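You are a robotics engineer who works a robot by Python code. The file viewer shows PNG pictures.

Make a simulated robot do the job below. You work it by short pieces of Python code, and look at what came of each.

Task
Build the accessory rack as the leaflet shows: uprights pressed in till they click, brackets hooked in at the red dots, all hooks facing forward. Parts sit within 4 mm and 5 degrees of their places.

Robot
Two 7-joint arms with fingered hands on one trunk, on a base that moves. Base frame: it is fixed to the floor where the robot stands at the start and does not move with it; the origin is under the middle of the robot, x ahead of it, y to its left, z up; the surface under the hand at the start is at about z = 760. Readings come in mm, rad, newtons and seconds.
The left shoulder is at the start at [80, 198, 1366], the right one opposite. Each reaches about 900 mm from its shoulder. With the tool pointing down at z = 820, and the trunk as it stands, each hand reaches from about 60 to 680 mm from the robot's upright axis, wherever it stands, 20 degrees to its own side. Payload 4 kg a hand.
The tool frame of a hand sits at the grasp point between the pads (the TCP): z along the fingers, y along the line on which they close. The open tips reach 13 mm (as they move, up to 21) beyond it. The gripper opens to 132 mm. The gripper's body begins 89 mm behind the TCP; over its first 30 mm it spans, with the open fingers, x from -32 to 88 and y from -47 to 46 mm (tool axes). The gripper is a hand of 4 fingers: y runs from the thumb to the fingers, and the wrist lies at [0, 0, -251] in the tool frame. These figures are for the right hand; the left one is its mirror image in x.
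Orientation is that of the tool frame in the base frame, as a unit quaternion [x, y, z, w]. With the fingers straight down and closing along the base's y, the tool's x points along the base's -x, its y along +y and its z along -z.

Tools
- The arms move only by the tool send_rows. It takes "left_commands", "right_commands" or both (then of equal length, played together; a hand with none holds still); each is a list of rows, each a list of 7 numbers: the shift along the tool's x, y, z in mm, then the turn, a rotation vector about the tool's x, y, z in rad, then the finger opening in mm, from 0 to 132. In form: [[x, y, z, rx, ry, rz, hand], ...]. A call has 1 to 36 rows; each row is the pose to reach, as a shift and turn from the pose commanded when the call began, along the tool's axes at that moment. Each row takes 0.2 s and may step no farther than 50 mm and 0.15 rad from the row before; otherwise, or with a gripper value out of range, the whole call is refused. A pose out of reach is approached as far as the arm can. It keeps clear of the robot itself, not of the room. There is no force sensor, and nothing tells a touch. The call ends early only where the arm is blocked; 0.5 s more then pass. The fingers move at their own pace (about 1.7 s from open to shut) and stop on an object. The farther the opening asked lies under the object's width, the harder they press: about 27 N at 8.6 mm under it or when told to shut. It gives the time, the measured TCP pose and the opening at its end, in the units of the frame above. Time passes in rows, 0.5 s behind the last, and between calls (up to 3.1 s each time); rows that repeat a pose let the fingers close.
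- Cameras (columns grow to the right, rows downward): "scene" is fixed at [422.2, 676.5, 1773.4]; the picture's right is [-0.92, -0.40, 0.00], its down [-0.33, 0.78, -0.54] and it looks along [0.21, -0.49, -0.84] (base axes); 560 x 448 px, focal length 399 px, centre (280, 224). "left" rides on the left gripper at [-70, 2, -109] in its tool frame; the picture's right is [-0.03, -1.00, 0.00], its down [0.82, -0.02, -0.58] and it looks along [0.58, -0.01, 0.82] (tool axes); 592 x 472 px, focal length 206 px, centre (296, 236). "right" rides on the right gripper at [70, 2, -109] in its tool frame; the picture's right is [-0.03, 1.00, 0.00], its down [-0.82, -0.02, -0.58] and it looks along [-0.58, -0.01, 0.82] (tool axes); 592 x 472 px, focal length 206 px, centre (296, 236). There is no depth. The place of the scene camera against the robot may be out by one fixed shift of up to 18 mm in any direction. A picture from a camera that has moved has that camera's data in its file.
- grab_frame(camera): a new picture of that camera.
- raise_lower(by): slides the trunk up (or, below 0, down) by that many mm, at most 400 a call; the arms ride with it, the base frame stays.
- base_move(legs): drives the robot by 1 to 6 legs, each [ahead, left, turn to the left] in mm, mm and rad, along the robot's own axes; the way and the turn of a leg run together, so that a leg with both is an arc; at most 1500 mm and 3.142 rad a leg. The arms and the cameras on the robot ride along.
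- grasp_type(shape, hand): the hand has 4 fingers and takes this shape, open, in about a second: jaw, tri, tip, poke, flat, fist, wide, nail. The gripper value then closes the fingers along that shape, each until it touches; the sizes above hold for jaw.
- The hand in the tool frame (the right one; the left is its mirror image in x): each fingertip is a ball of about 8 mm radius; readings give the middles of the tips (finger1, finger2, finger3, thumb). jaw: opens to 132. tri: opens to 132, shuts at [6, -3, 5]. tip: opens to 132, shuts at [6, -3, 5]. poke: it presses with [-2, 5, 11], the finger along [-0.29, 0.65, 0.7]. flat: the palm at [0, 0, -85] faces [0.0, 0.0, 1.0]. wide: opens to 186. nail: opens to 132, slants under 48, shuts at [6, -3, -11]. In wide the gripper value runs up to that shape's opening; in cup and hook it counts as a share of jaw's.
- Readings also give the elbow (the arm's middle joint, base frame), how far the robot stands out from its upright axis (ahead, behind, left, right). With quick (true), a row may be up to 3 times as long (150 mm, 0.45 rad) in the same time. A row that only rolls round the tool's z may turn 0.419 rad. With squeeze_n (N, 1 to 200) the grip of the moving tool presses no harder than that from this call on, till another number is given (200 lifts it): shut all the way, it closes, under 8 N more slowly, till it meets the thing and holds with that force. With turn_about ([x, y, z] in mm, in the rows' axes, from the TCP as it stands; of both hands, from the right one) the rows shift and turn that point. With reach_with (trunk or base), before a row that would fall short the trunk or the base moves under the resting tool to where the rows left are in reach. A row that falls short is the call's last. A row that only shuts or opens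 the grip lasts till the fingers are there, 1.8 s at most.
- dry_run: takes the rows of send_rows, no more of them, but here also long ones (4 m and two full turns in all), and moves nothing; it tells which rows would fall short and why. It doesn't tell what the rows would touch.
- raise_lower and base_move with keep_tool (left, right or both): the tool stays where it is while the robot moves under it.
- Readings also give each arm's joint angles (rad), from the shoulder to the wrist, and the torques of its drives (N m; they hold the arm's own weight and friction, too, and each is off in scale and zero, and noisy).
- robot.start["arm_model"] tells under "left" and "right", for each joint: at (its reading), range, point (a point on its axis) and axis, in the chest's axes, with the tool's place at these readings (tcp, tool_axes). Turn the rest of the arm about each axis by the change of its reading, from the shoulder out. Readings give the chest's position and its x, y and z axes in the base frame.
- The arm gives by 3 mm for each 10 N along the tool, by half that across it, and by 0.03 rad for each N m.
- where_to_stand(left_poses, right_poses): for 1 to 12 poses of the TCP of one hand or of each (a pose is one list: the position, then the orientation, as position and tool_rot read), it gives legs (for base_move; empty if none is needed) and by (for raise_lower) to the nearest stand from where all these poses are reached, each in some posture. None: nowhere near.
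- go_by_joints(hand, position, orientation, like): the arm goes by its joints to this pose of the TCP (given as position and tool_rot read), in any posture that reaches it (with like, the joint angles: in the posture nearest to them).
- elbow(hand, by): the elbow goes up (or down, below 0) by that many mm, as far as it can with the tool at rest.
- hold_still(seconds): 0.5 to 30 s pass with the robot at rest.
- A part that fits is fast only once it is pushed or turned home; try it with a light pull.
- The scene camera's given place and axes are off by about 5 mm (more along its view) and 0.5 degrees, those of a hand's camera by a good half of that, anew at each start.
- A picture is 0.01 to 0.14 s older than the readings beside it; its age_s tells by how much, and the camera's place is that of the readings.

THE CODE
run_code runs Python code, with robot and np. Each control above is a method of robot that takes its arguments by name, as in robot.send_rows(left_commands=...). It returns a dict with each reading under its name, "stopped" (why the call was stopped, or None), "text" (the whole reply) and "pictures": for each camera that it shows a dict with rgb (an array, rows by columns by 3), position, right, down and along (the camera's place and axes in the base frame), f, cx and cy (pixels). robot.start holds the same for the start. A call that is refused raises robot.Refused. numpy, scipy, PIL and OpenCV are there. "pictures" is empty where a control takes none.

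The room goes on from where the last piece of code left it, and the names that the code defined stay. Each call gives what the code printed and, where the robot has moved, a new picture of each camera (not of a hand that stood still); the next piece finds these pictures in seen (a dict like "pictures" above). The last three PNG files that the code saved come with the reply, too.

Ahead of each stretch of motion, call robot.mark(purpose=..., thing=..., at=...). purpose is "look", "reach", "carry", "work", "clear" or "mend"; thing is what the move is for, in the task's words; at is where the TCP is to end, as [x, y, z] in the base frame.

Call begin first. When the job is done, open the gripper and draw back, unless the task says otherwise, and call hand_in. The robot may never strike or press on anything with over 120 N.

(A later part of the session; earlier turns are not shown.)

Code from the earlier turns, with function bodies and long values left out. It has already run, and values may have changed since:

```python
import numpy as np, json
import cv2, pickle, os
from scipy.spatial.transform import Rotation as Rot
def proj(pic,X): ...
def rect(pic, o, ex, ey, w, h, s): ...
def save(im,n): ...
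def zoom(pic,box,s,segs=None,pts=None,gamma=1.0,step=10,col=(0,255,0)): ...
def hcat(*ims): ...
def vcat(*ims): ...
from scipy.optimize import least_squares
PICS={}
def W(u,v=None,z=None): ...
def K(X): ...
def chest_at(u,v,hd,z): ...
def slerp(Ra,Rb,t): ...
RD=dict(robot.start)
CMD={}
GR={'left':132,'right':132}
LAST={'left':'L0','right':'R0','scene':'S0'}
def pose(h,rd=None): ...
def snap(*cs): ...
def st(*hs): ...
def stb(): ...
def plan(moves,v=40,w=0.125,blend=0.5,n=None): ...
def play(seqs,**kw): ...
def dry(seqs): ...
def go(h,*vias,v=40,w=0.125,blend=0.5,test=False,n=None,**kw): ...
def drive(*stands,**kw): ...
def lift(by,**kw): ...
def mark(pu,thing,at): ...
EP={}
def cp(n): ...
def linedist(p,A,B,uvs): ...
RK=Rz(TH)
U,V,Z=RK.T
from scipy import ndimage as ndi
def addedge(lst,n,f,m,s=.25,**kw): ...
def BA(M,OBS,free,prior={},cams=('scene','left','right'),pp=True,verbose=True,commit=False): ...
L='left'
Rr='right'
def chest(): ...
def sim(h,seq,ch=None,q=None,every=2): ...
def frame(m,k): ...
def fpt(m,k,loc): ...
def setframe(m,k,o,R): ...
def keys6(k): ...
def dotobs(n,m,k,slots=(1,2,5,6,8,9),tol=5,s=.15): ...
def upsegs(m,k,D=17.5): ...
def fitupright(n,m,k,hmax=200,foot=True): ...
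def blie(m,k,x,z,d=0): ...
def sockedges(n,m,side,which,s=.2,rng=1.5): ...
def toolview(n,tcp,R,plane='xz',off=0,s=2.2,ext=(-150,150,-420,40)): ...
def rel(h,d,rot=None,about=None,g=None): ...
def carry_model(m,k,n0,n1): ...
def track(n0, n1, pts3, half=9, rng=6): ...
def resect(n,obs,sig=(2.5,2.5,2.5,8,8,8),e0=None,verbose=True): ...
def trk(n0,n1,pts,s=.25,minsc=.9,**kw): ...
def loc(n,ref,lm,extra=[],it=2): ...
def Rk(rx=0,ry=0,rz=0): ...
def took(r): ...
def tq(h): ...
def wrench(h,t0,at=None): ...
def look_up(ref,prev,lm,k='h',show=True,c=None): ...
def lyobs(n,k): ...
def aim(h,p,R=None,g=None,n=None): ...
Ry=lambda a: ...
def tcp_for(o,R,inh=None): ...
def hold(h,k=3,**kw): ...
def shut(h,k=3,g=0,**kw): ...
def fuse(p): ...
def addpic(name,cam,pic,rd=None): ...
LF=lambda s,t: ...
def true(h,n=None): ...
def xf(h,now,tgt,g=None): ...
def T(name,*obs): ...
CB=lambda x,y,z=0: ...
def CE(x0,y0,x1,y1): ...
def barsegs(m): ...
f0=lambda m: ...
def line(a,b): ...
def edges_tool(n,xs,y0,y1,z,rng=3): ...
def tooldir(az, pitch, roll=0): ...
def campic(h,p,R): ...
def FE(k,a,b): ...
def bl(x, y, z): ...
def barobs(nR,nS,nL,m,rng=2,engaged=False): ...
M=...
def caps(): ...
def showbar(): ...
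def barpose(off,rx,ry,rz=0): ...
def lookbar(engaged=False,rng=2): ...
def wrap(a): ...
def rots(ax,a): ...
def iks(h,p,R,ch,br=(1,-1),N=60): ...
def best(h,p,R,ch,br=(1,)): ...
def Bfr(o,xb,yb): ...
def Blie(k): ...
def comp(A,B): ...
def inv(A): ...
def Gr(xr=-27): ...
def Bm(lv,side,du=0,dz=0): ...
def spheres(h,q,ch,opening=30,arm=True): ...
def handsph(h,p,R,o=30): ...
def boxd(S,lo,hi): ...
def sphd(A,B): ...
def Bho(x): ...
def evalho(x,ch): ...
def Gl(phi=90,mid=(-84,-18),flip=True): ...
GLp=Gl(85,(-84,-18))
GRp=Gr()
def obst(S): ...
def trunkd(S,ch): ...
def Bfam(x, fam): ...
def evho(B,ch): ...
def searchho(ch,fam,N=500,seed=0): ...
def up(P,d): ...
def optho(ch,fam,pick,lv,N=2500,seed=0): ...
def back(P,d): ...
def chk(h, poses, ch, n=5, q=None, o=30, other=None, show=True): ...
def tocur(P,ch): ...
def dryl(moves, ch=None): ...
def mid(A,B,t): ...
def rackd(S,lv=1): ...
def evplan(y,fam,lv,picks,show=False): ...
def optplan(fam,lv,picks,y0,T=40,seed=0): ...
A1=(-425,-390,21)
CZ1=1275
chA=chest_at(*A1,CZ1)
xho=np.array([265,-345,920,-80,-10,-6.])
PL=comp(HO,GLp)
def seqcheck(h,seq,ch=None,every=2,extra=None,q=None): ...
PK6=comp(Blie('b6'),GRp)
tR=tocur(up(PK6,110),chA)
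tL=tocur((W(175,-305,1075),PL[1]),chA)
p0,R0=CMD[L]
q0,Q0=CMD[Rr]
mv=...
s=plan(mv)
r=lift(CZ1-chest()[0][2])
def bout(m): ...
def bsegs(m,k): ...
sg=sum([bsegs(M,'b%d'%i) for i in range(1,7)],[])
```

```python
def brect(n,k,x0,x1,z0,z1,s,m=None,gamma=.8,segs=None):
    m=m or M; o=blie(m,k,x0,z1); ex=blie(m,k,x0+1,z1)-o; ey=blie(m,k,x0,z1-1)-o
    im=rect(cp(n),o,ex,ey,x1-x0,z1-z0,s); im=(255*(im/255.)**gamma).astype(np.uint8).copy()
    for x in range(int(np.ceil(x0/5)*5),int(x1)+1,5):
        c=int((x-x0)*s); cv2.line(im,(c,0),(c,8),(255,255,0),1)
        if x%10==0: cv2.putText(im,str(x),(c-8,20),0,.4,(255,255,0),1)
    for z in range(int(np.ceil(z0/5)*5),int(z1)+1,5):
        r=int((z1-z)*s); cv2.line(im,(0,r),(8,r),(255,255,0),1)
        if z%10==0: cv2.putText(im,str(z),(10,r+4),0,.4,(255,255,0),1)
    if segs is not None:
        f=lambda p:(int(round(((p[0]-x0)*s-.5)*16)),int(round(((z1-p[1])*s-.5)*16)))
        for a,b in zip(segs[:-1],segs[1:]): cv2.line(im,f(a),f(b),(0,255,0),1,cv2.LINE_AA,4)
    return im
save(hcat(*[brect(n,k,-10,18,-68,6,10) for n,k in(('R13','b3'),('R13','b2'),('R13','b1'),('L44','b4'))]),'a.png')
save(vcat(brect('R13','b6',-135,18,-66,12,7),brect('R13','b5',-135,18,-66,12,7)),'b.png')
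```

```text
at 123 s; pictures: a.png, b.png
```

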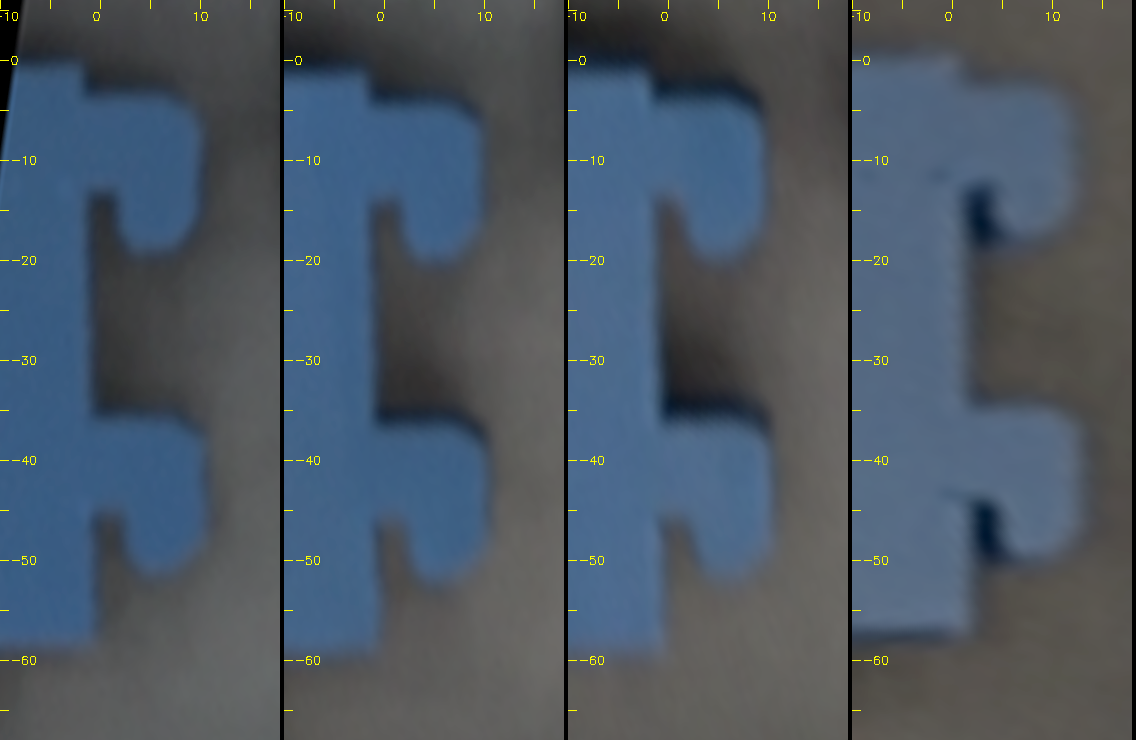

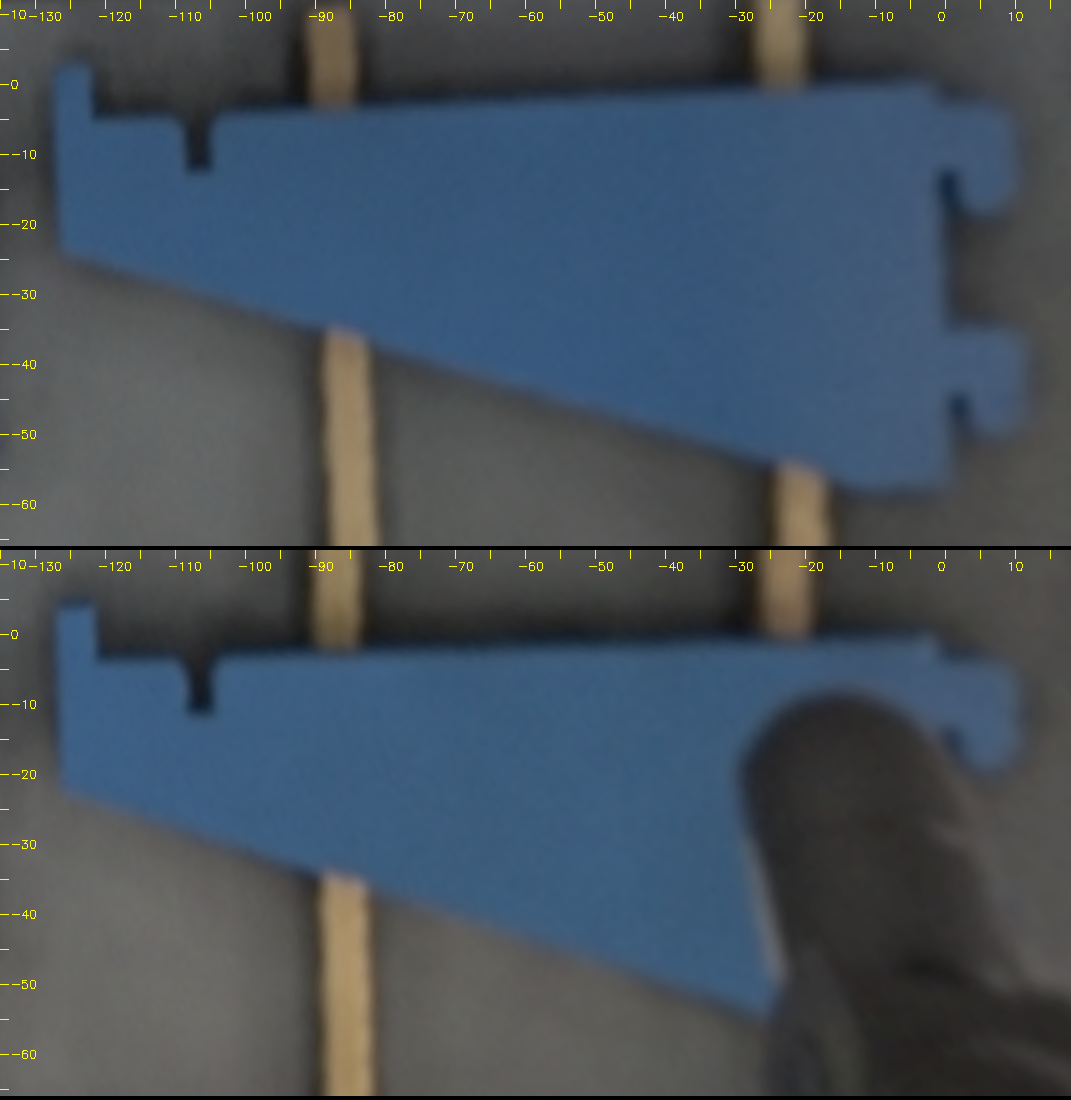

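```python
M.update(Lb=126.,hb=58.,ht=20.,lip=7.,lw_=5.,xf_=12.,hk0=3.,hkh=16.,hkl=11.,hkp=32.)
for i,da in zip(range(1,7),(0.9,1.2,1.2,1.2,1.2,1.9)): M['b%da'%i]+=da; M['b%du'%i]-=1.
def bedges(m):
    # outline segments (x,z)->(x,z), counter-clockwise seen from -y; outward normal given
    Lb,hb,ht=m['Lb'],m['hb'],m['ht']; E={}
    E['top1']=((-2,0),(-50,0),(0,1)); E['top2']=((-50,0),(-101,0),(0,1)); E['top3']=((-109,0),(-119,0),(0,1))
    E['tip']=((-Lb,5),(-Lb,-ht+2),(-1,0))
    a,b=np.array([-Lb,-ht]),np.array([-m['xf_'],-hb]); nr=np.array([b[1]-a[1],a[0]-b[0]]); nr=nr/np.linalg.norm(nr)
    E['low1']=(a,(a+b)/2,nr); E['low2']=((a+b)/2,b,nr); E['low3']=((-11,-hb),(-1,-hb),(0,-1))
    E['back']=((0,-21),(0,-33),(1,0)); E['lipt']=((-Lb+.8,m['lip']),(-Lb+4.2,m['lip']),(0,1)); E['lipb']=((-Lb+m['lw_'],1),(-Lb+m['lw_'],6),(1,0))
    for j in(0,1):
        z=-m['hk0']-j*m['hkp']; E['ht%d'%j]=((1.5,z),(7.5,z),(0,1)); E['he%d'%j]=((m['hkl'],z-3.5),(m['hkl'],z-12),(1,0))
    return E
def bout(m):
    Lb,hb,ht=m['Lb'],m['hb'],m['ht']; o=[(0,0),(-103,0),(-103.6,-1),(-103.6,-8),(-107.4,-8),(-107.4,-1),(-108,0),(-Lb+m['lw_'],0),(-Lb+m['lw_'],m['lip']),(-Lb,m['lip']),(-Lb,-ht),(-m['xf_'],-hb),(0,-hb)]
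    for j in(1,0):
        z=-m['hk0']-j*m['hkp']; l=m['hkl']; h=m['hkh']; o+=[(0,z-10),(2.9,z-10),(2.9,z-h+2),(4.4,z-h),(l-3,z-h),(l,z-h+3),(l,z-3),(l-3,z),(0,z)]
    return o+[(0,0)]
def Bl(m,k):
    a=np.radians(m[k+'a']); return Bfr([m[k+'u'],m[k+'v'],m['bz']-1.5],[np.cos(a),np.sin(a),0],[0,0,1])
def bsegsB(B,C=None,m=None):
    o=bout(m or M); ys=(1.5,-1.5) if C is None else (1.5*np.sign((C-B[0])@B[1][:,1]),)
    return [(B[0]+B[1]@[a[0],y,a[1]],B[0]+B[1]@[b[0],y,b[1]]) for y in ys for a,b in zip(o[:-1],o[1:])]
def occl(n,X,hands=None):
    # is the line of sight to X blocked by the picture's own hand (or given spheres)?
    p=PICS[n]; C=cp(n)['position']; S=np.zeros((0,4))
    if n[0] in 'LR':
        h=L if n[0]=='L' else Rr; S=handsph(h,p['tcp'],p['R'],p.get('w',GR[h]))[10:]
    if hands is not None: S=np.vstack([S,hands])
    if not len(S): return False
    d=X-C; l=np.linalg.norm(d); d/=l; t=np.clip((S[:,:3]-C)@d,0,l); return bool((np.linalg.norm(C+t[:,None]*d-S[:,:3],axis=1)<S[:,3]+1.5).any())
def bobs(n,Bf,m,rng=2.,hands=None,skip=(),only=None):
    ob=[]; C=cp(n)['position']; B=Bf(m); c=B[1].T@(C-B[0]); sy=np.sign(c[1]); H,Wd=PICS[n]['rgb'].shape[:2]
    for nm,(a,b,nr) in bedges(m).items():
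        if nm in skip or (only and nm not in only): continue
        a,b=np.array(a,float),np.array(b,float); out=(c[[0,2]]-(a+b)/2)@nr; wall=3*out/abs(c[1])   # visible wall width, mm
        y=1.5*sy if wall<=0 else 0.
        ts=np.linspace(0,1,9); P=[B[0]+B[1]@[*(np.insert(a+(b-a)*t,1,y))] for t in ts]; q=proj(cp(n),np.array(P))
        ok=np.array([not occl(n,X,hands) for X in P])&(q[:,0]>4)&(q[:,0]<Wd-4)&(q[:,1]>4)&(q[:,1]<(H-4 if n[0]=='S' else 345))
        if ok.sum()<4: continue
        lab,k=ndi.label(ok); j=np.argmax([(lab==i).sum() for i in range(1,k+1)])+1; tt=ts[lab==j]
        if len(tt)<4: continue
        def f(m,nm=nm,y=y,t0=tt[0],t1=tt[-1]):
            a,b,_=bedges(m)[nm]; a,b=np.array(a,float),np.array(b,float); B=Bf(m)
            return tuple(B[0]+B[1]@np.insert(a+(b-a)*t,1,y) for t in(t0,t1))
        s=.25 if np.linalg.norm(b-a)>20 else .4
        addedge(ob,n,f,m,s=np.hypot(s,.35*max(wall,0)*206/np.linalg.norm(c)),rng=rng,chan=[-1,0,1],t0=.05,t1=.95)
    return ob
print(PICS['R13'].keys())
for n,w in(('R0',132),('R12',66),('R13',66),('L43',26),('L44',26)): PICS[n].setdefault('w',w)
for it,rg in enumerate((4,2,1.5)):
    OB=[]
    for n in('R0','R12','R13','L43','L44'):
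        for i in range(1,7): OB+=bobs(n,lambda m,k='b%d'%i:Bl(m,k),M,rg)
    free=['b%d%s'%(i,a) for i in range(1,7) for a in 'uva']+['bz']+(['Lb','hb','ht','lip','lw_','xf_','hk0','hkl','hkp'] if it else [])
    m,rs=BA(M,OB,free,{'bz':(777.7,2),'lw_':(5,.5),'xf_':(12,2)},cams=(),pp=['R0','R12','R13','L43','L44'],commit=True,verbose=it==2); M.update(m)
print(len(OB)); [print(n,RK.T@EP[n][:3],RK.T@EP[n][3:]) for n in('R0','R12','R13','L43','L44')]
save(vcat(brect('R13','b6',-135,18,-66,12,7,segs=bout(M)),brect('L44','b5',-135,18,-66,12,7,segs=bout(M))),'a.png')
save(hcat(*[brect(n,k,-10,18,-68,6,10,segs=bout(M)) for n,k in(('R13','b3'),('R13','b2'),('R13','b1'),('L44','b4'))]),'b.png')
```

```text
dict_keys(['position', 'right', 'down', 'along', 'f', 'cx', 'cy', 'age_s', 'rgb', 'cam', 'name', 'tcp', 'R', 'tips', 'Rc', 'fused'])
b1u=167.36(0.77) b1v=-365.80(0.73) b1a=9.95(0.16) b2u=181.80(0.76) b2v=-448.37(0.74) b2a=10.03(0.16) b3u=196.31(0.80) b3v=-531.12(0.87) b3a=10.07(0.18) b4u=312.24(1.01) b4v=-340.56(0.80) b4a=9.82(0.15) b5u=326.77(1.02) b5v=-423.19(0.78) b5a=9.80(0.14) b6u=341.21(1.06) b6v=-505.60(0.88) b6a=9.98(0.14) bz=778.84(1.19) Lb=125.52(0.45) hb=58.11(0.23) ht=18.86(0.15) lip=7.62(0.14) lw_=5.60(0.09) xf_=12.32(0.39) hk0=3.16(0.13) hkl=11.00(0.10) hkp=32.06(0.17)
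rms {'L43': 0.44, 'L44': 0.76, 'R0': 0.72, 'R12': 0.34, 'R13': 0.62}
252
R0 [0.25 0.18 0.14] [-0.9  -2.62  0.36]
R12 [ 0.44  0.59 -0.22] [ 2.07 -2.02  0.24]
R13 [ 0.24 -0.79 -0.25] [ 2.46 -3.89 -0.21]
L43 [-0.48  0.23 -0.31] [1.19 3.45 0.24]
L44 [-0.44 -0.21  0.16] [ 1.7  -1.44 -2.31]
at 123 s; pictures: a.png, b.png
```

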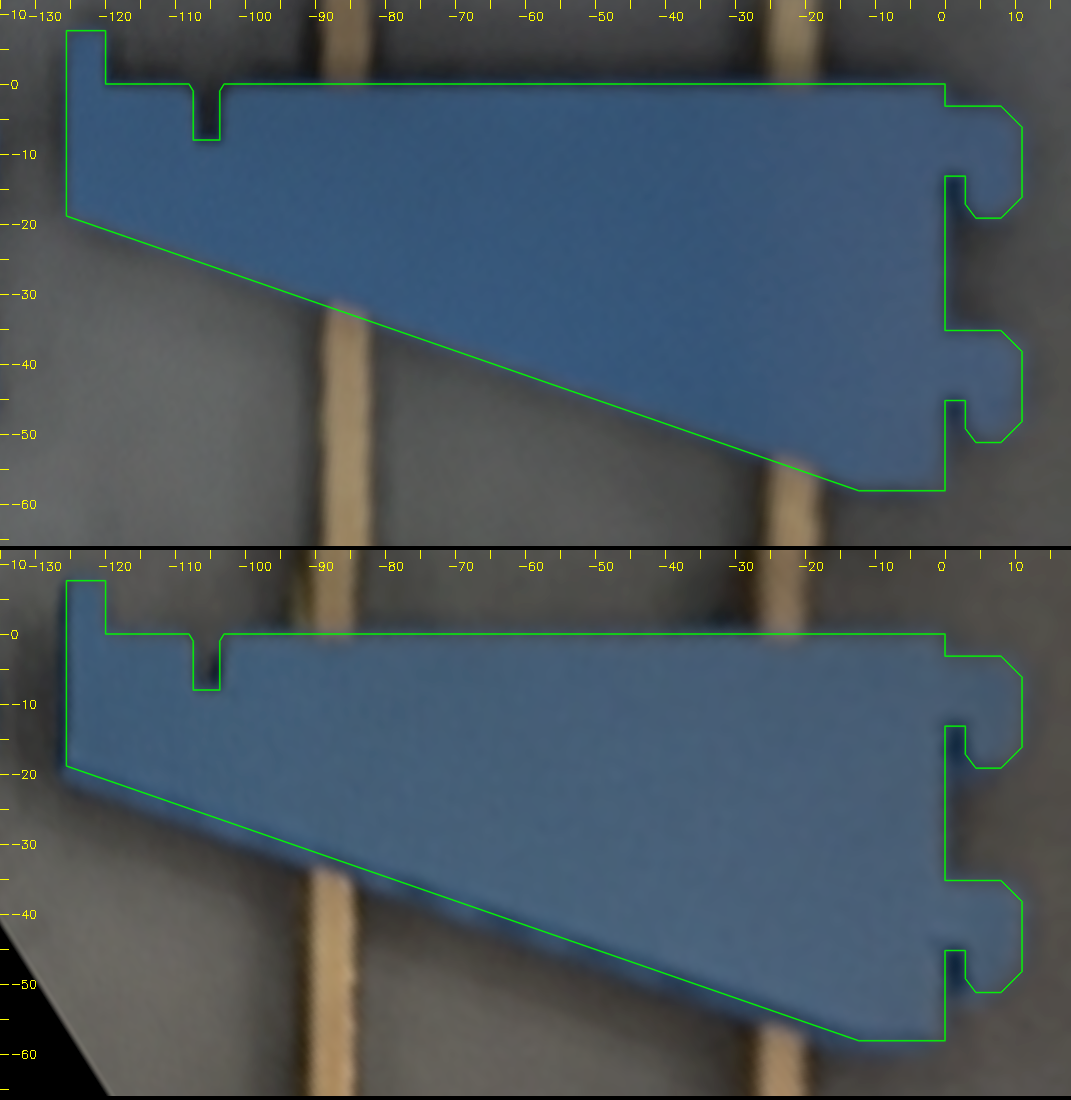

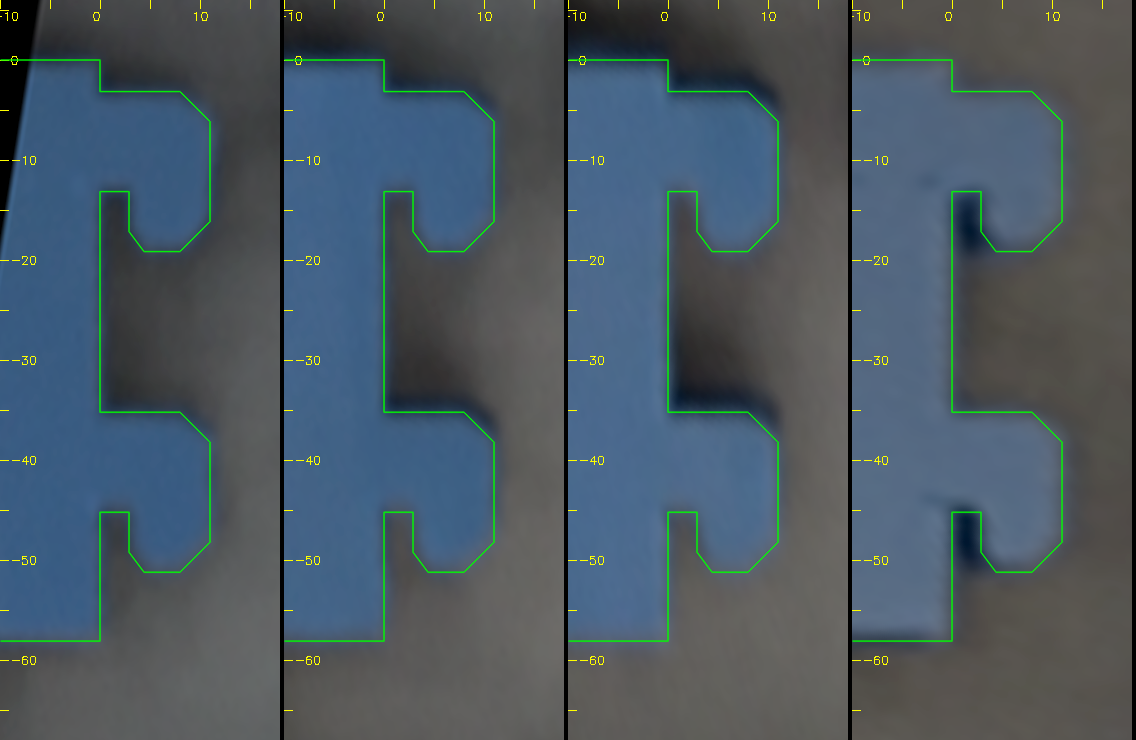

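```python
def Gr(xr=-24.5):
    x=np.array([-1.,0,0]); z=np.array([0,-1.,0])
    return np.array([xr,4.3,-29.]),np.stack([x,np.cross(z,x),z],1)
GRp=Gr(); print(sphd(handsph(Rr,*GRp,58),handsph(L,*GLp,3)))
LV={1:870.3,2:966.3,3:1094.3}
HO=Bfam(xho,'a'); PL=comp(HO,GLp); PR=comp(HO,GRp); WL=back(PL,85)
PK=comp(Blie('b6'),GRp); print(K(PK[0]))
s=plan({L:[(*WL,26)],Rr:[(*up(PK,22),68)]}); dry(s); seqcheck(L,s[L]); seqcheck(Rr,s[Rr])
```

```text
5.877604112497082
[ 312.06 -481.29  781.64]
6 rows: every row is in reach
left fingertips at the last pose, as now bent (base frame): [[504.0, -293.0, 908.0], [495.0, -327.0, 912.0], [503.0, -324.0, 953.0], [512.0, -289.0, 949.0]]
right fingertips at the last pose, as now bent (base frame): [[566.0, -466.0, 798.0], [601.0, -472.0, 798.0], [587.0, -553.0, 798.0], [551.0, -546.0, 798.0]]
1 [ 173. -305. 1062.] [-0.77 -0.25  0.9   1.37  2.2   0.9   0.52] m 0.66 frame 59 low 928
3 [ 171. -312.  997.] [-0.79 -0.27  0.82  1.28  2.06  0.76  0.78] m 0.80 frame 64 low 917
5 [ 169. -318.  939.] [-0.81 -0.16  0.56  1.31  1.92  0.7   0.99] m 0.95 frame 69 low 884
6 [ 168. -319.  932.] [-0.81 -0.23  0.72  1.16  1.84  0.67  1.1 ] m 0.92 frame 70 low 877
1 [ 308. -485.  884.] [0.27 0.83 0.2  0.75 2.35 2.22 0.54] m 0.51 frame 274 low 871
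3 [ 310. -483.  844.] [0.26 0.86 0.12 0.67 2.46 2.03 0.73] m 0.40 frame 273 low 831
5 [ 312. -482.  808.] [ 0.26  0.99 -0.11  0.65  2.55  1.86  0.9 ] m 0.31 frame 272 low 795
6 [ 312. -481.  804.] [0.26 0.93 0.09 0.45 2.59 1.77 0.95] m 0.27 frame 271 low 791
at 123 s; pictures: scene
```

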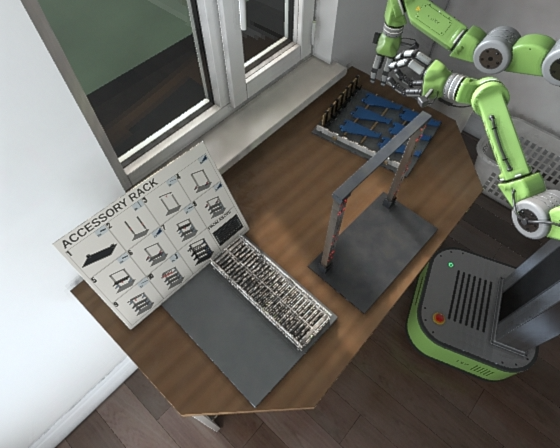

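```python
GLp=Gl(85,(-86,-16)); print(sphd(handsph(Rr,*GRp,58),handsph(L,*GLp,3)))
mark('reach','bracket',PK[0]); play(s); st(); stb()
def snapw(*cs):
    ns=snap(*cs)
    for c,n in zip(cs,ns):
        if c!='scene': PICS[n]['w']=RD[c+'_gripper_width']; PICS[n]['ft']=np.array(RD[c+'_fingertips'])
    return ns
def locB(n,ks,hands=None,rngs=(5,2.5,1.5),verbose=True):
    for j,rg in enumerate(rngs):
        ob=sum([bobs(n,lambda m,k=k:Bl(m,k),M,rg,hands) for k in ks],[]); resect(n,ob,sig=(2,2,2,5,5,5),verbose=verbose and j==len(rngs)-1)
    return ob
nr,nl=snapw('right','left'); ob=locB(nr,['b6','b5','b4'])
def tipsB(h,B,n=None):
    p,R=true(h,n); return ((p+np.array(RD[h+'_fingertips'])@R.T)-B[0])@B[1]
print(tipsB(Rr,Blie('b6')).round(1))
save(zoom(cp(nr),(150,0,480,300),3,bsegsB(Blie('b6'),cp(nr)['position'])+bsegsB(Blie('b5'),cp(nr)['position'])),'a.png')
```

```text
8.140301785659283
left at [ 168.99 -319.64  931.8 ] -cmd [ 0.63 -0.71  0.26] rot-cmd [-0.15  0.1  -0.03] w 26.2 q [-0.81 -0.11  0.45  1.37  1.91  0.71  0.99]
right at [ 311.41 -482.51  803.4 ] -cmd [-0.65 -1.22 -0.24] rot-cmd [0.11 0.03 0.07] w 67.2 q [ 0.26  0.94 -0.01  0.59  2.56  1.84  0.92]
base [-427.98 -386.09] hd 20.8 chest z 1277.8 t 125.3 {'left': 'L44', 'right': 'R13', 'scene': 'S20'}
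R14 shift [0.59 0.17 0.06] rot [ 1.05 -2.62  0.03] sd [0.28 0.17 0.14 1.12 1.79 0.51] rms 1.15 n 28
[[-42.1  21.5 -70.2]
 [ -5.4  22.3 -70.2]
 [ -6.4  21.8  13.2]
 [-42.   21.9  13.7]]
at 125 s; pictures: scene, right, left, a.png
```

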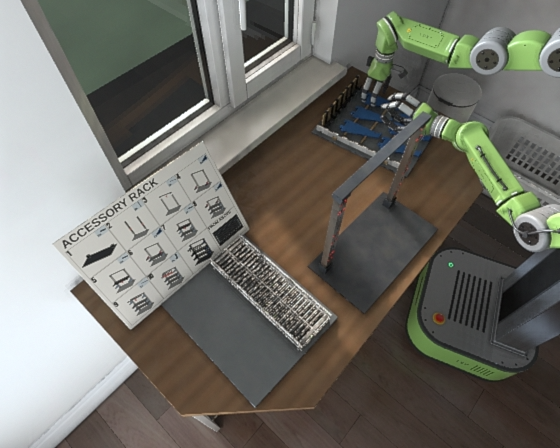

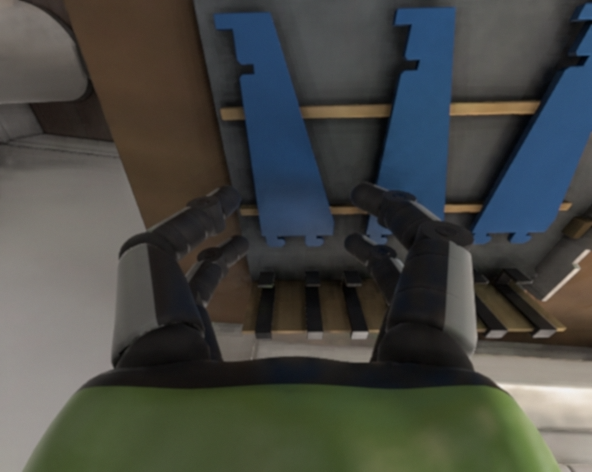

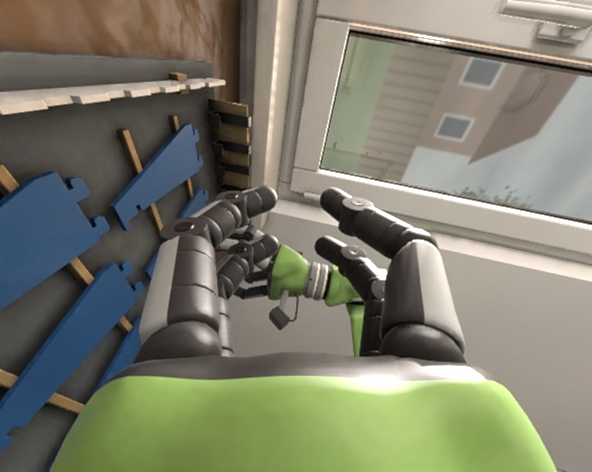

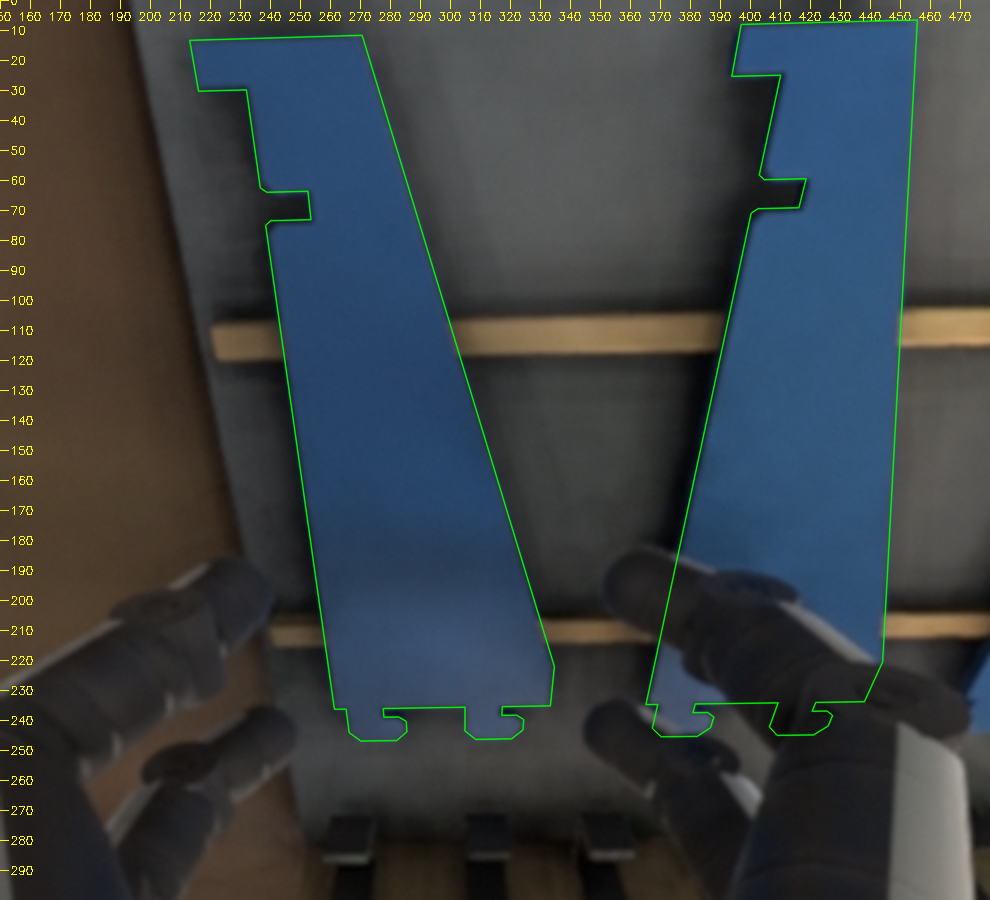

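```python
go(Rr,aim(Rr,*comp(Blie('b6'),GRp),g=65),v=12); st(Rr)
nr,nl=snapw('right','left'); ob=locB(nr,['b6','b5'])
print(tipsB(Rr,Blie('b6')).round(1))
save(zoom(cp(nr),(150,0,480,300),3,bsegsB(Blie('b6'),cp(nr)['position'])+bsegsB(Blie('b5'),cp(nr)['position'])),'a.png')
```

```text
right at [ 310.64 -481.29  782.6 ] -cmd [-0.68 -0.7   1.57] rot-cmd [ 0.03 -0.17 -0.16] w 64.1 q [ 0.26  1.01 -0.08  0.5   2.62  1.72  0.98]
R15 shift [ 0.79  0.   -0.23] rot [3.48 1.94 0.87] sd [0.29 0.28 0.15 2.03 2.05 0.85] rms 1.25 n 17
[[-42.3   0.2 -69.1]
 [ -6.8   0.3 -69. ]
 [ -6.4   0.4  11.5]
 [-43.3   0.1  11.3]]
at 126 s; pictures: scene, right, a.png
```

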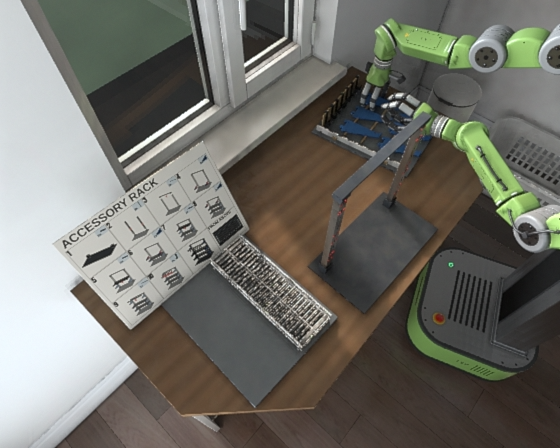

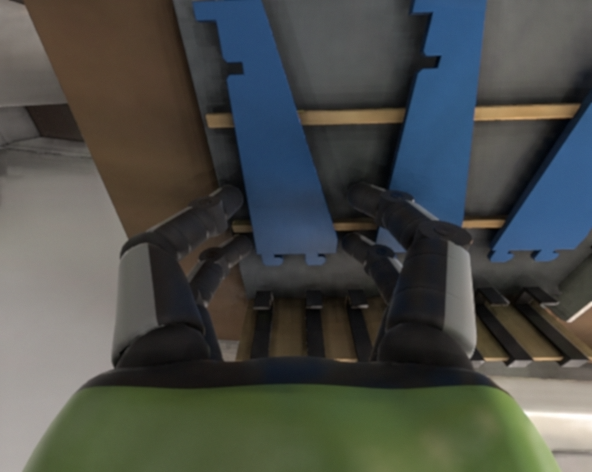

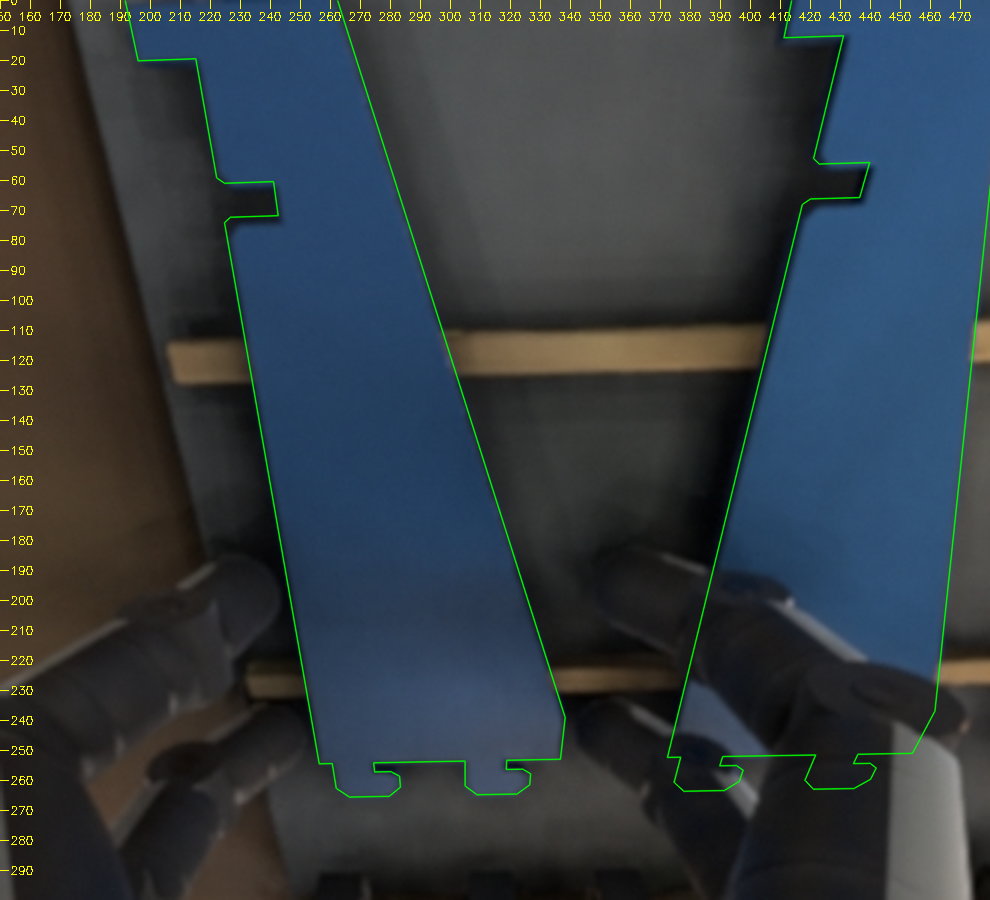

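```python
p,R,_=rel(Rr,[0,0,-1.1]); play({Rr:[(p,R,65)]+[(p,R,0)]*4},squeeze_n=7); st(Rr); print(RD['right_fingertips'],RD['time_s'])
nr,=snapw('right'); ob=locB(nr,['b5','b4'])
print(tipsB(Rr,Blie('b6')).round(1))
save(zoom(cp(nr),(150,0,480,300),3,bsegsB(Blie('b6'),cp(nr)['position'])+bsegsB(Blie('b5'),cp(nr)['position'])),'a.png')
```

```text
right at [ 311.63 -481.36  781.7 ] -cmd [ 0.3  -0.76  1.77] rot-cmd [ 0.22  0.   -0.16] w 51.2 q [ 0.26  1.04 -0.1   0.48  2.63  1.69  0.99]
[[18.0, 26.0, 4.1], [-17.1, 36.2, 5.2], [-18.2, -35.8, 5.3], [18.2, -34.8, 4.6]] 128.2
R16 shift [0.93 0.55 0.07] rot [ 1.49 -2.11  2.42] sd [0.6  0.41 0.75 3.06 3.63 2.42] rms 0.45 n 8
[[-40.8   1.  -56.3]
 [ -5.6  -0.1 -66.5]
 [ -4.6  -0.3   5.5]
 [-41.    0.3   4.5]]
at 128 s; pictures: scene, right, a.png
```

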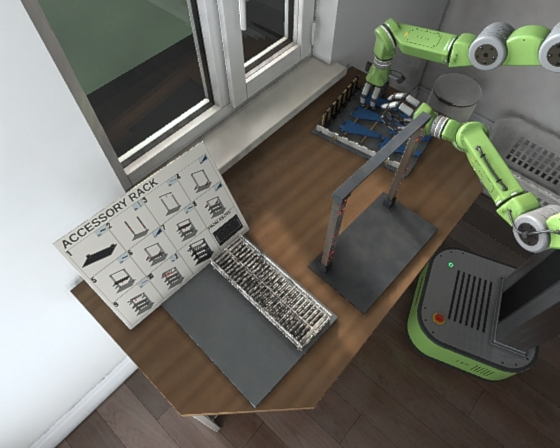

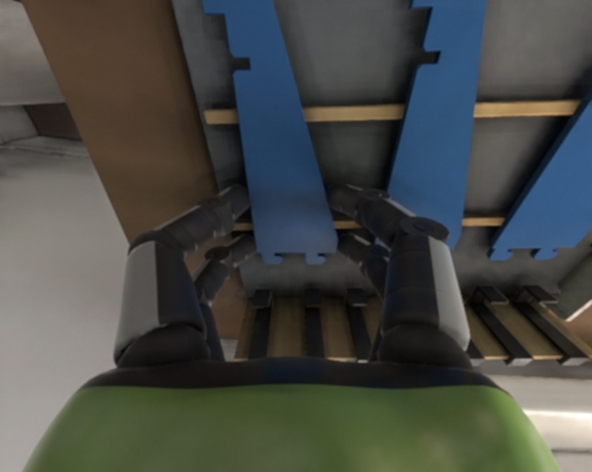

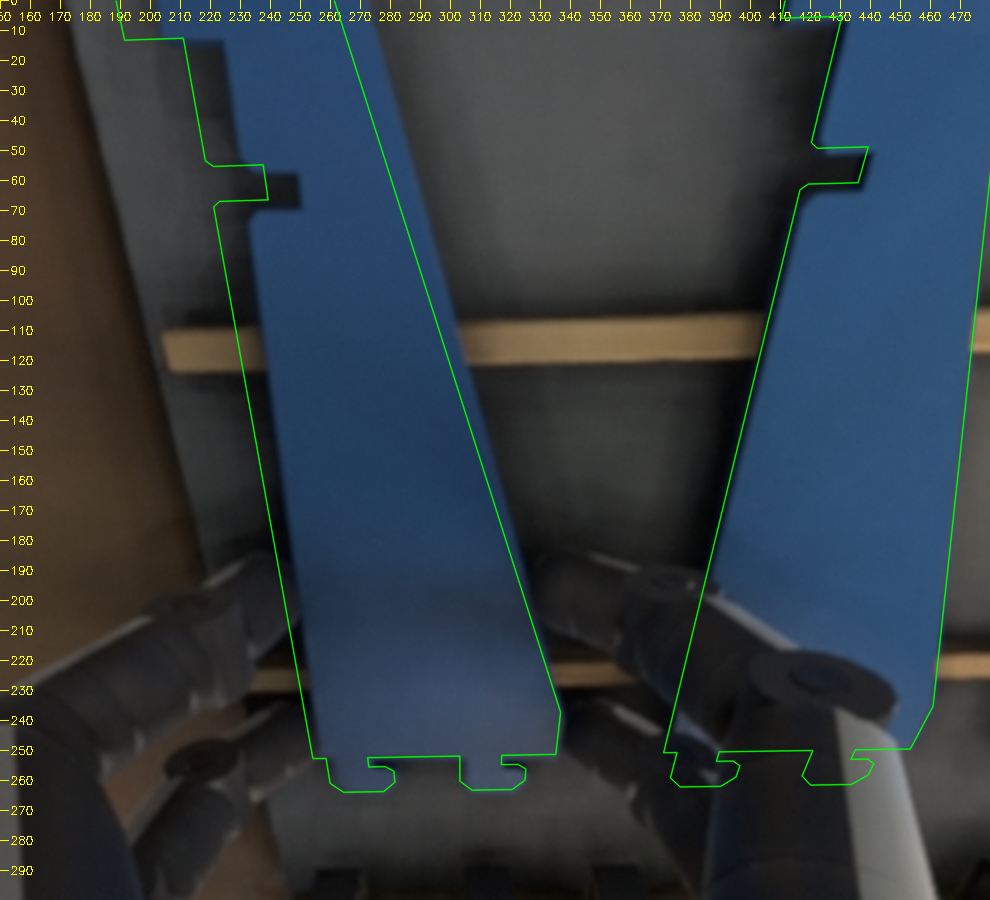

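```python
mark('carry','bracket',PR[0])
go(Rr,rel(Rr,[0,0,30]),v=10); st(Rr); print(RD['right_fingertips'])
nr,nl=snapw('right','left')
def fitB(ns,B0,rngs=(6,3,1.5),sig=(5,5,5,100,100,100),hands={},skip={},extra=None,verbose=True):
    # pose of a loose bracket from its outline; sig: prior in bracket axes (mm, mrad)
    mk=lambda x:(B0[0]+B0[1]@x[:3],B0[1]@Rot.from_rotvec(x[3:]/1000).as_matrix())
    m=dict(M); m['_x']=np.zeros(6); Bf=lambda m:mk(m['_x'])
    for rg in rngs:
        ob=sum([bobs(n,Bf,m,rg,hands.get(n),skip.get(n,())) for n in ns],[])+(extra(Bf,m,rg) if extra else []); cs={n:cp(n) for n in set(o[0] for o in ob)}
        def res(x,raw=False):
            m['_x']=x; r=[]
            for n,f,uv,s in ob:
                X=f(m); r.append(linedist(cs[n],X[0],X[1],uv)/s if isinstance(X,tuple) else (proj(cs[n],X)-uv)/s)
            r=np.concatenate(r)
            return r if raw else np.r_[np.sign(r)*np.sqrt(4.5*(np.sqrt(1+r**2/2.25)-1)),x/np.array(sig)]
        so=least_squares(res,m['_x'].copy()); r=res(so.x,True)
    if verbose: print('fitB',so.x.round(1),'sd',np.sqrt(np.diag(np.linalg.inv(so.jac.T@so.jac))).round(2),'rms %.2f n %d'%(np.sqrt(np.mean(r**2)),len(ob)))
    return mk(so.x)
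GRa=comp(GRp,(np.zeros(3),np.eye(3)))
B0=comp(true(Rr),inv(GRp)); B0=(B0[0],B0[1]@Rot.from_rotvec([0,-.026,0]).as_matrix())
Bh=fitB([nr],B0,(8,4,2,1.5)); print(tipsB(Rr,Bh).round(1))
save(zoom(cp(nr),(150,0,480,300),3,bsegsB(Bh,cp(nr)['position'])),'a.png')
```

```text
right at [ 311.32 -481.69  810.2 ] -cmd [-0.01 -1.09  0.27] rot-cmd [ 0.08  0.09 -0.16] w 49.2 q [0.26 0.92 0.03 0.61 2.53 1.89 0.9 ]
[[18.0, 24.6, 4.8], [-18.3, 34.6, 5.1], [-17.7, -35.0, 5.3], [18.8, -32.5, 5.3]]
fitB [ -2.2  -2.8  -0.1 100.6  -4.3   8.9] sd [ 0.29  0.47  0.11 14.44  2.53 10.59] rms 1.94 n 11
[[-41.9  -2.5 -52.1]
 [ -6.   -4.3 -63.1]
 [ -4.4   2.5   6.1]
 [-41.    2.7   4.7]]
at 130 s; pictures: scene, right, a.png
```

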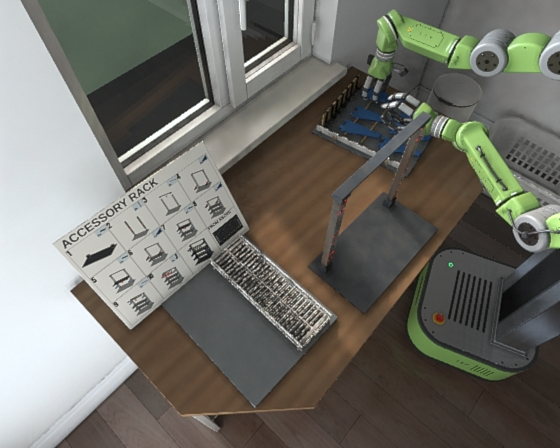

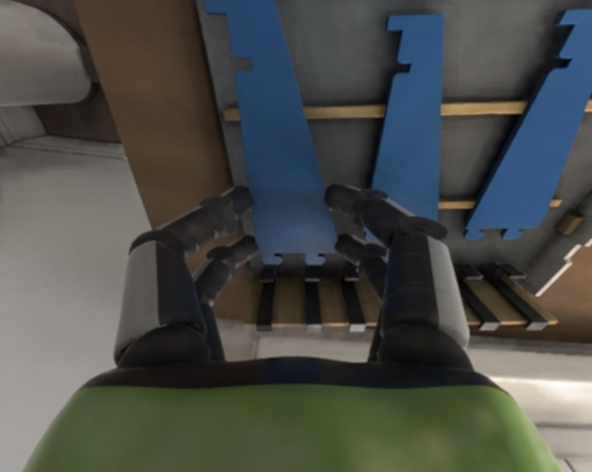

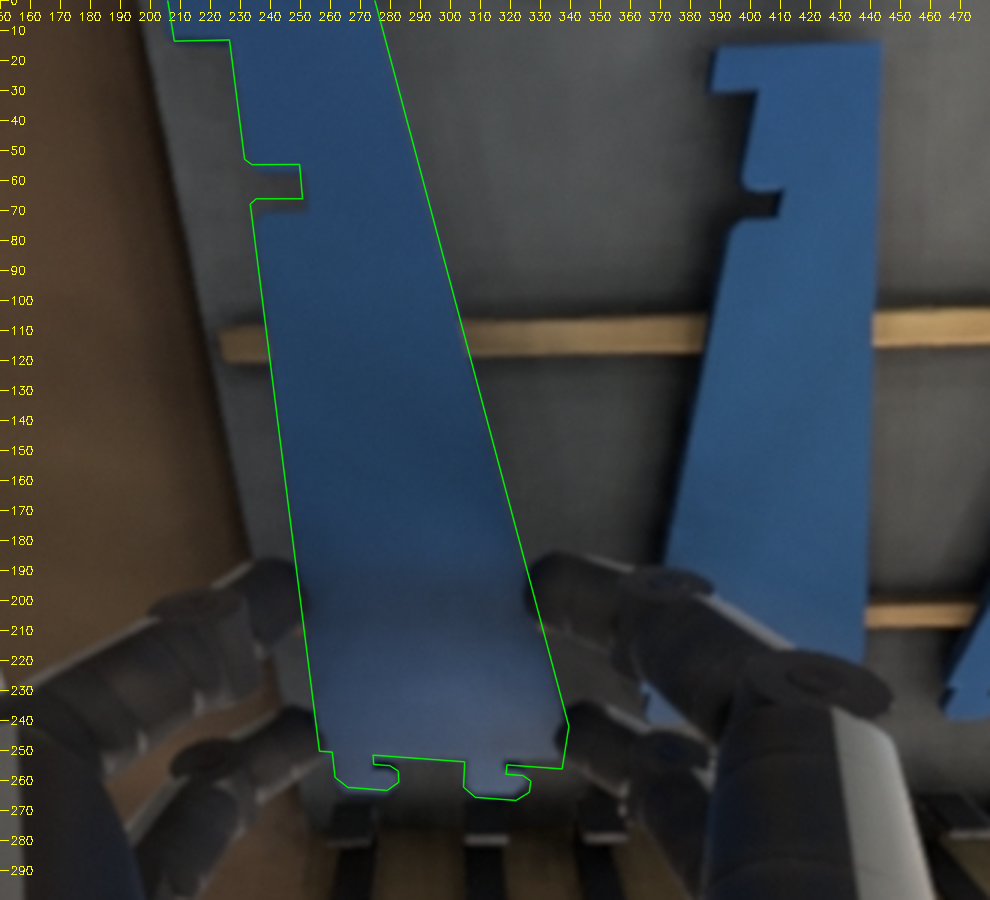

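```python
_be=bedges
def bedges(m):
    E=_be(m); E['n1']=((-103.7,-2),(-103.7,-7),(-1,0)); E['n2']=((-107.5,-2),(-107.5,-7),(1,0)); return E
def bobs(n,Bf,m,rng=2.,hands=None,skip=(),only=None):
    ob=[]; pic=cp(n); C=pic['position']; B=Bf(m); c=B[1].T@(C-B[0]); sy=np.sign(c[1]); H,Wd=PICS[n]['rgb'].shape[:2]
    for nm,(a,b,nr) in bedges(m).items():
        if nm in skip or (only and nm not in only): continue
        a,b=np.array(a,float),np.array(b,float); out=(c[[0,2]]-(a+b)/2)@nr; wall=3*out/abs(c[1])   # visible wall width, mm
        y=1.5*sy if wall<=0 else 0.
        ts=np.linspace(0,1,9); P=[B[0]+B[1]@[*(np.insert(a+(b-a)*t,1,y))] for t in ts]; q=proj(pic,np.array(P))
        ok=np.array([not occl(n,X,hands) for X in P])&(q[:,0]>4)&(q[:,0]<Wd-4)&(q[:,1]>4)&(q[:,1]<(H-4 if n[0]=='S' else 345))&((np.array(P)-C)@pic['along']>10)
        if ok.sum()<4: continue
        lab,k=ndi.label(ok); j=np.argmax([(lab==i).sum() for i in range(1,k+1)])+1; tt=ts[lab==j]
        if len(tt)<4: continue
        def f(m,nm=nm,y=y,t0=tt[0],t1=tt[-1]):
            a,b,_=bedges(m)[nm]; a,b=np.array(a,float),np.array(b,float); B=Bf(m)
            return tuple(B[0]+B[1]@np.insert(a+(b-a)*t,1,y) for t in(t0,t1))
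        d=q[-1]-q[0]; o=proj(pic,P[4]+B[1]@[nr[0],0,nr[1]])-q[4]; pol=-np.sign(o@[-d[1],d[0]])
        s=.25 if np.linalg.norm(b-a)>20 else .4
        addedge(ob,n,f,m,s=np.hypot(s,.35*max(wall,0)*206/np.linalg.norm(c)),rng=rng,chan=[-1,0,1],t0=.05,t1=.95,pol=pol)
    return ob
Bh=fitB([nr],B0,(6,3,2,1.5)); print(tipsB(Rr,Bh).round(1))
INR=comp(inv(true(Rr)),Bh)
save(zoom(cp(nr),(150,0,480,300),3,bsegsB(Bh,cp(nr)['position'])),'a.png')
tgt=comp(HO,inv(INR)); s=plan({Rr:[(CMD[Rr][0]+Z*45+RK@[-5,15,0],slerp(CMD[Rr][1],tgt[1],.15)),tgt]},v=35); dry(s); seqcheck(Rr,s[Rr])
```

```text
fitB [-0.7 -1.5 -0.1  8.4 -7.1  3.9] sd [ 0.1   0.39  0.11 13.77  1.61  6.07] rms 1.48 n 12
[[-43.6   0.7 -52.1]
 [ -7.6   0.2 -63.3]
 [ -5.9   0.6   6.3]
 [-42.5   0.7   5. ]]
15 rows: every row is in reach
right fingertips at the last pose, as now bent (base frame): [[609.0, -377.0, 915.0], [613.0, -414.0, 917.0], [547.0, -404.0, 929.0], [553.0, -368.0, 926.0]]
1 [ 310. -478.  819.] [ 0.25  0.98 -0.12  0.73  2.5   1.95  0.92] m 0.33 frame 269 low 806
3 [ 306. -463.  854.] [0.21 0.83 0.25 0.57 2.41 2.06 1.11] m 0.45 frame 258 low 841
5 [ 301. -446.  870.] [0.17 0.9  0.1  0.71 2.31 2.19 1.3 ] m 0.56 frame 246 low 856
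7 [ 296. -428.  883.] [0.13 0.93 0.12 0.66 2.26 2.24 1.54] m 0.58 frame 233 low 869
9 [ 291. -410.  896.] [0.1  1.01 0.06 0.65 2.21 2.3  1.77] m 0.51 frame 221 low 881
11 [ 285. -392.  909.] [0.07 1.04 0.17 0.44 2.24 2.26 2.07] m 0.40 frame 213 low 893
13 [ 280. -375.  922.] [ 0.04  1.2  -0.05  0.51  2.21  2.32  2.29] m 0.40 frame 204 low 906
15 [ 278. -368.  927.] [0.03 1.23 0.02 0.34 2.27 2.24 2.46] m 0.30 frame 203 low 911
at 130 s; pictures: scene, a.png
```

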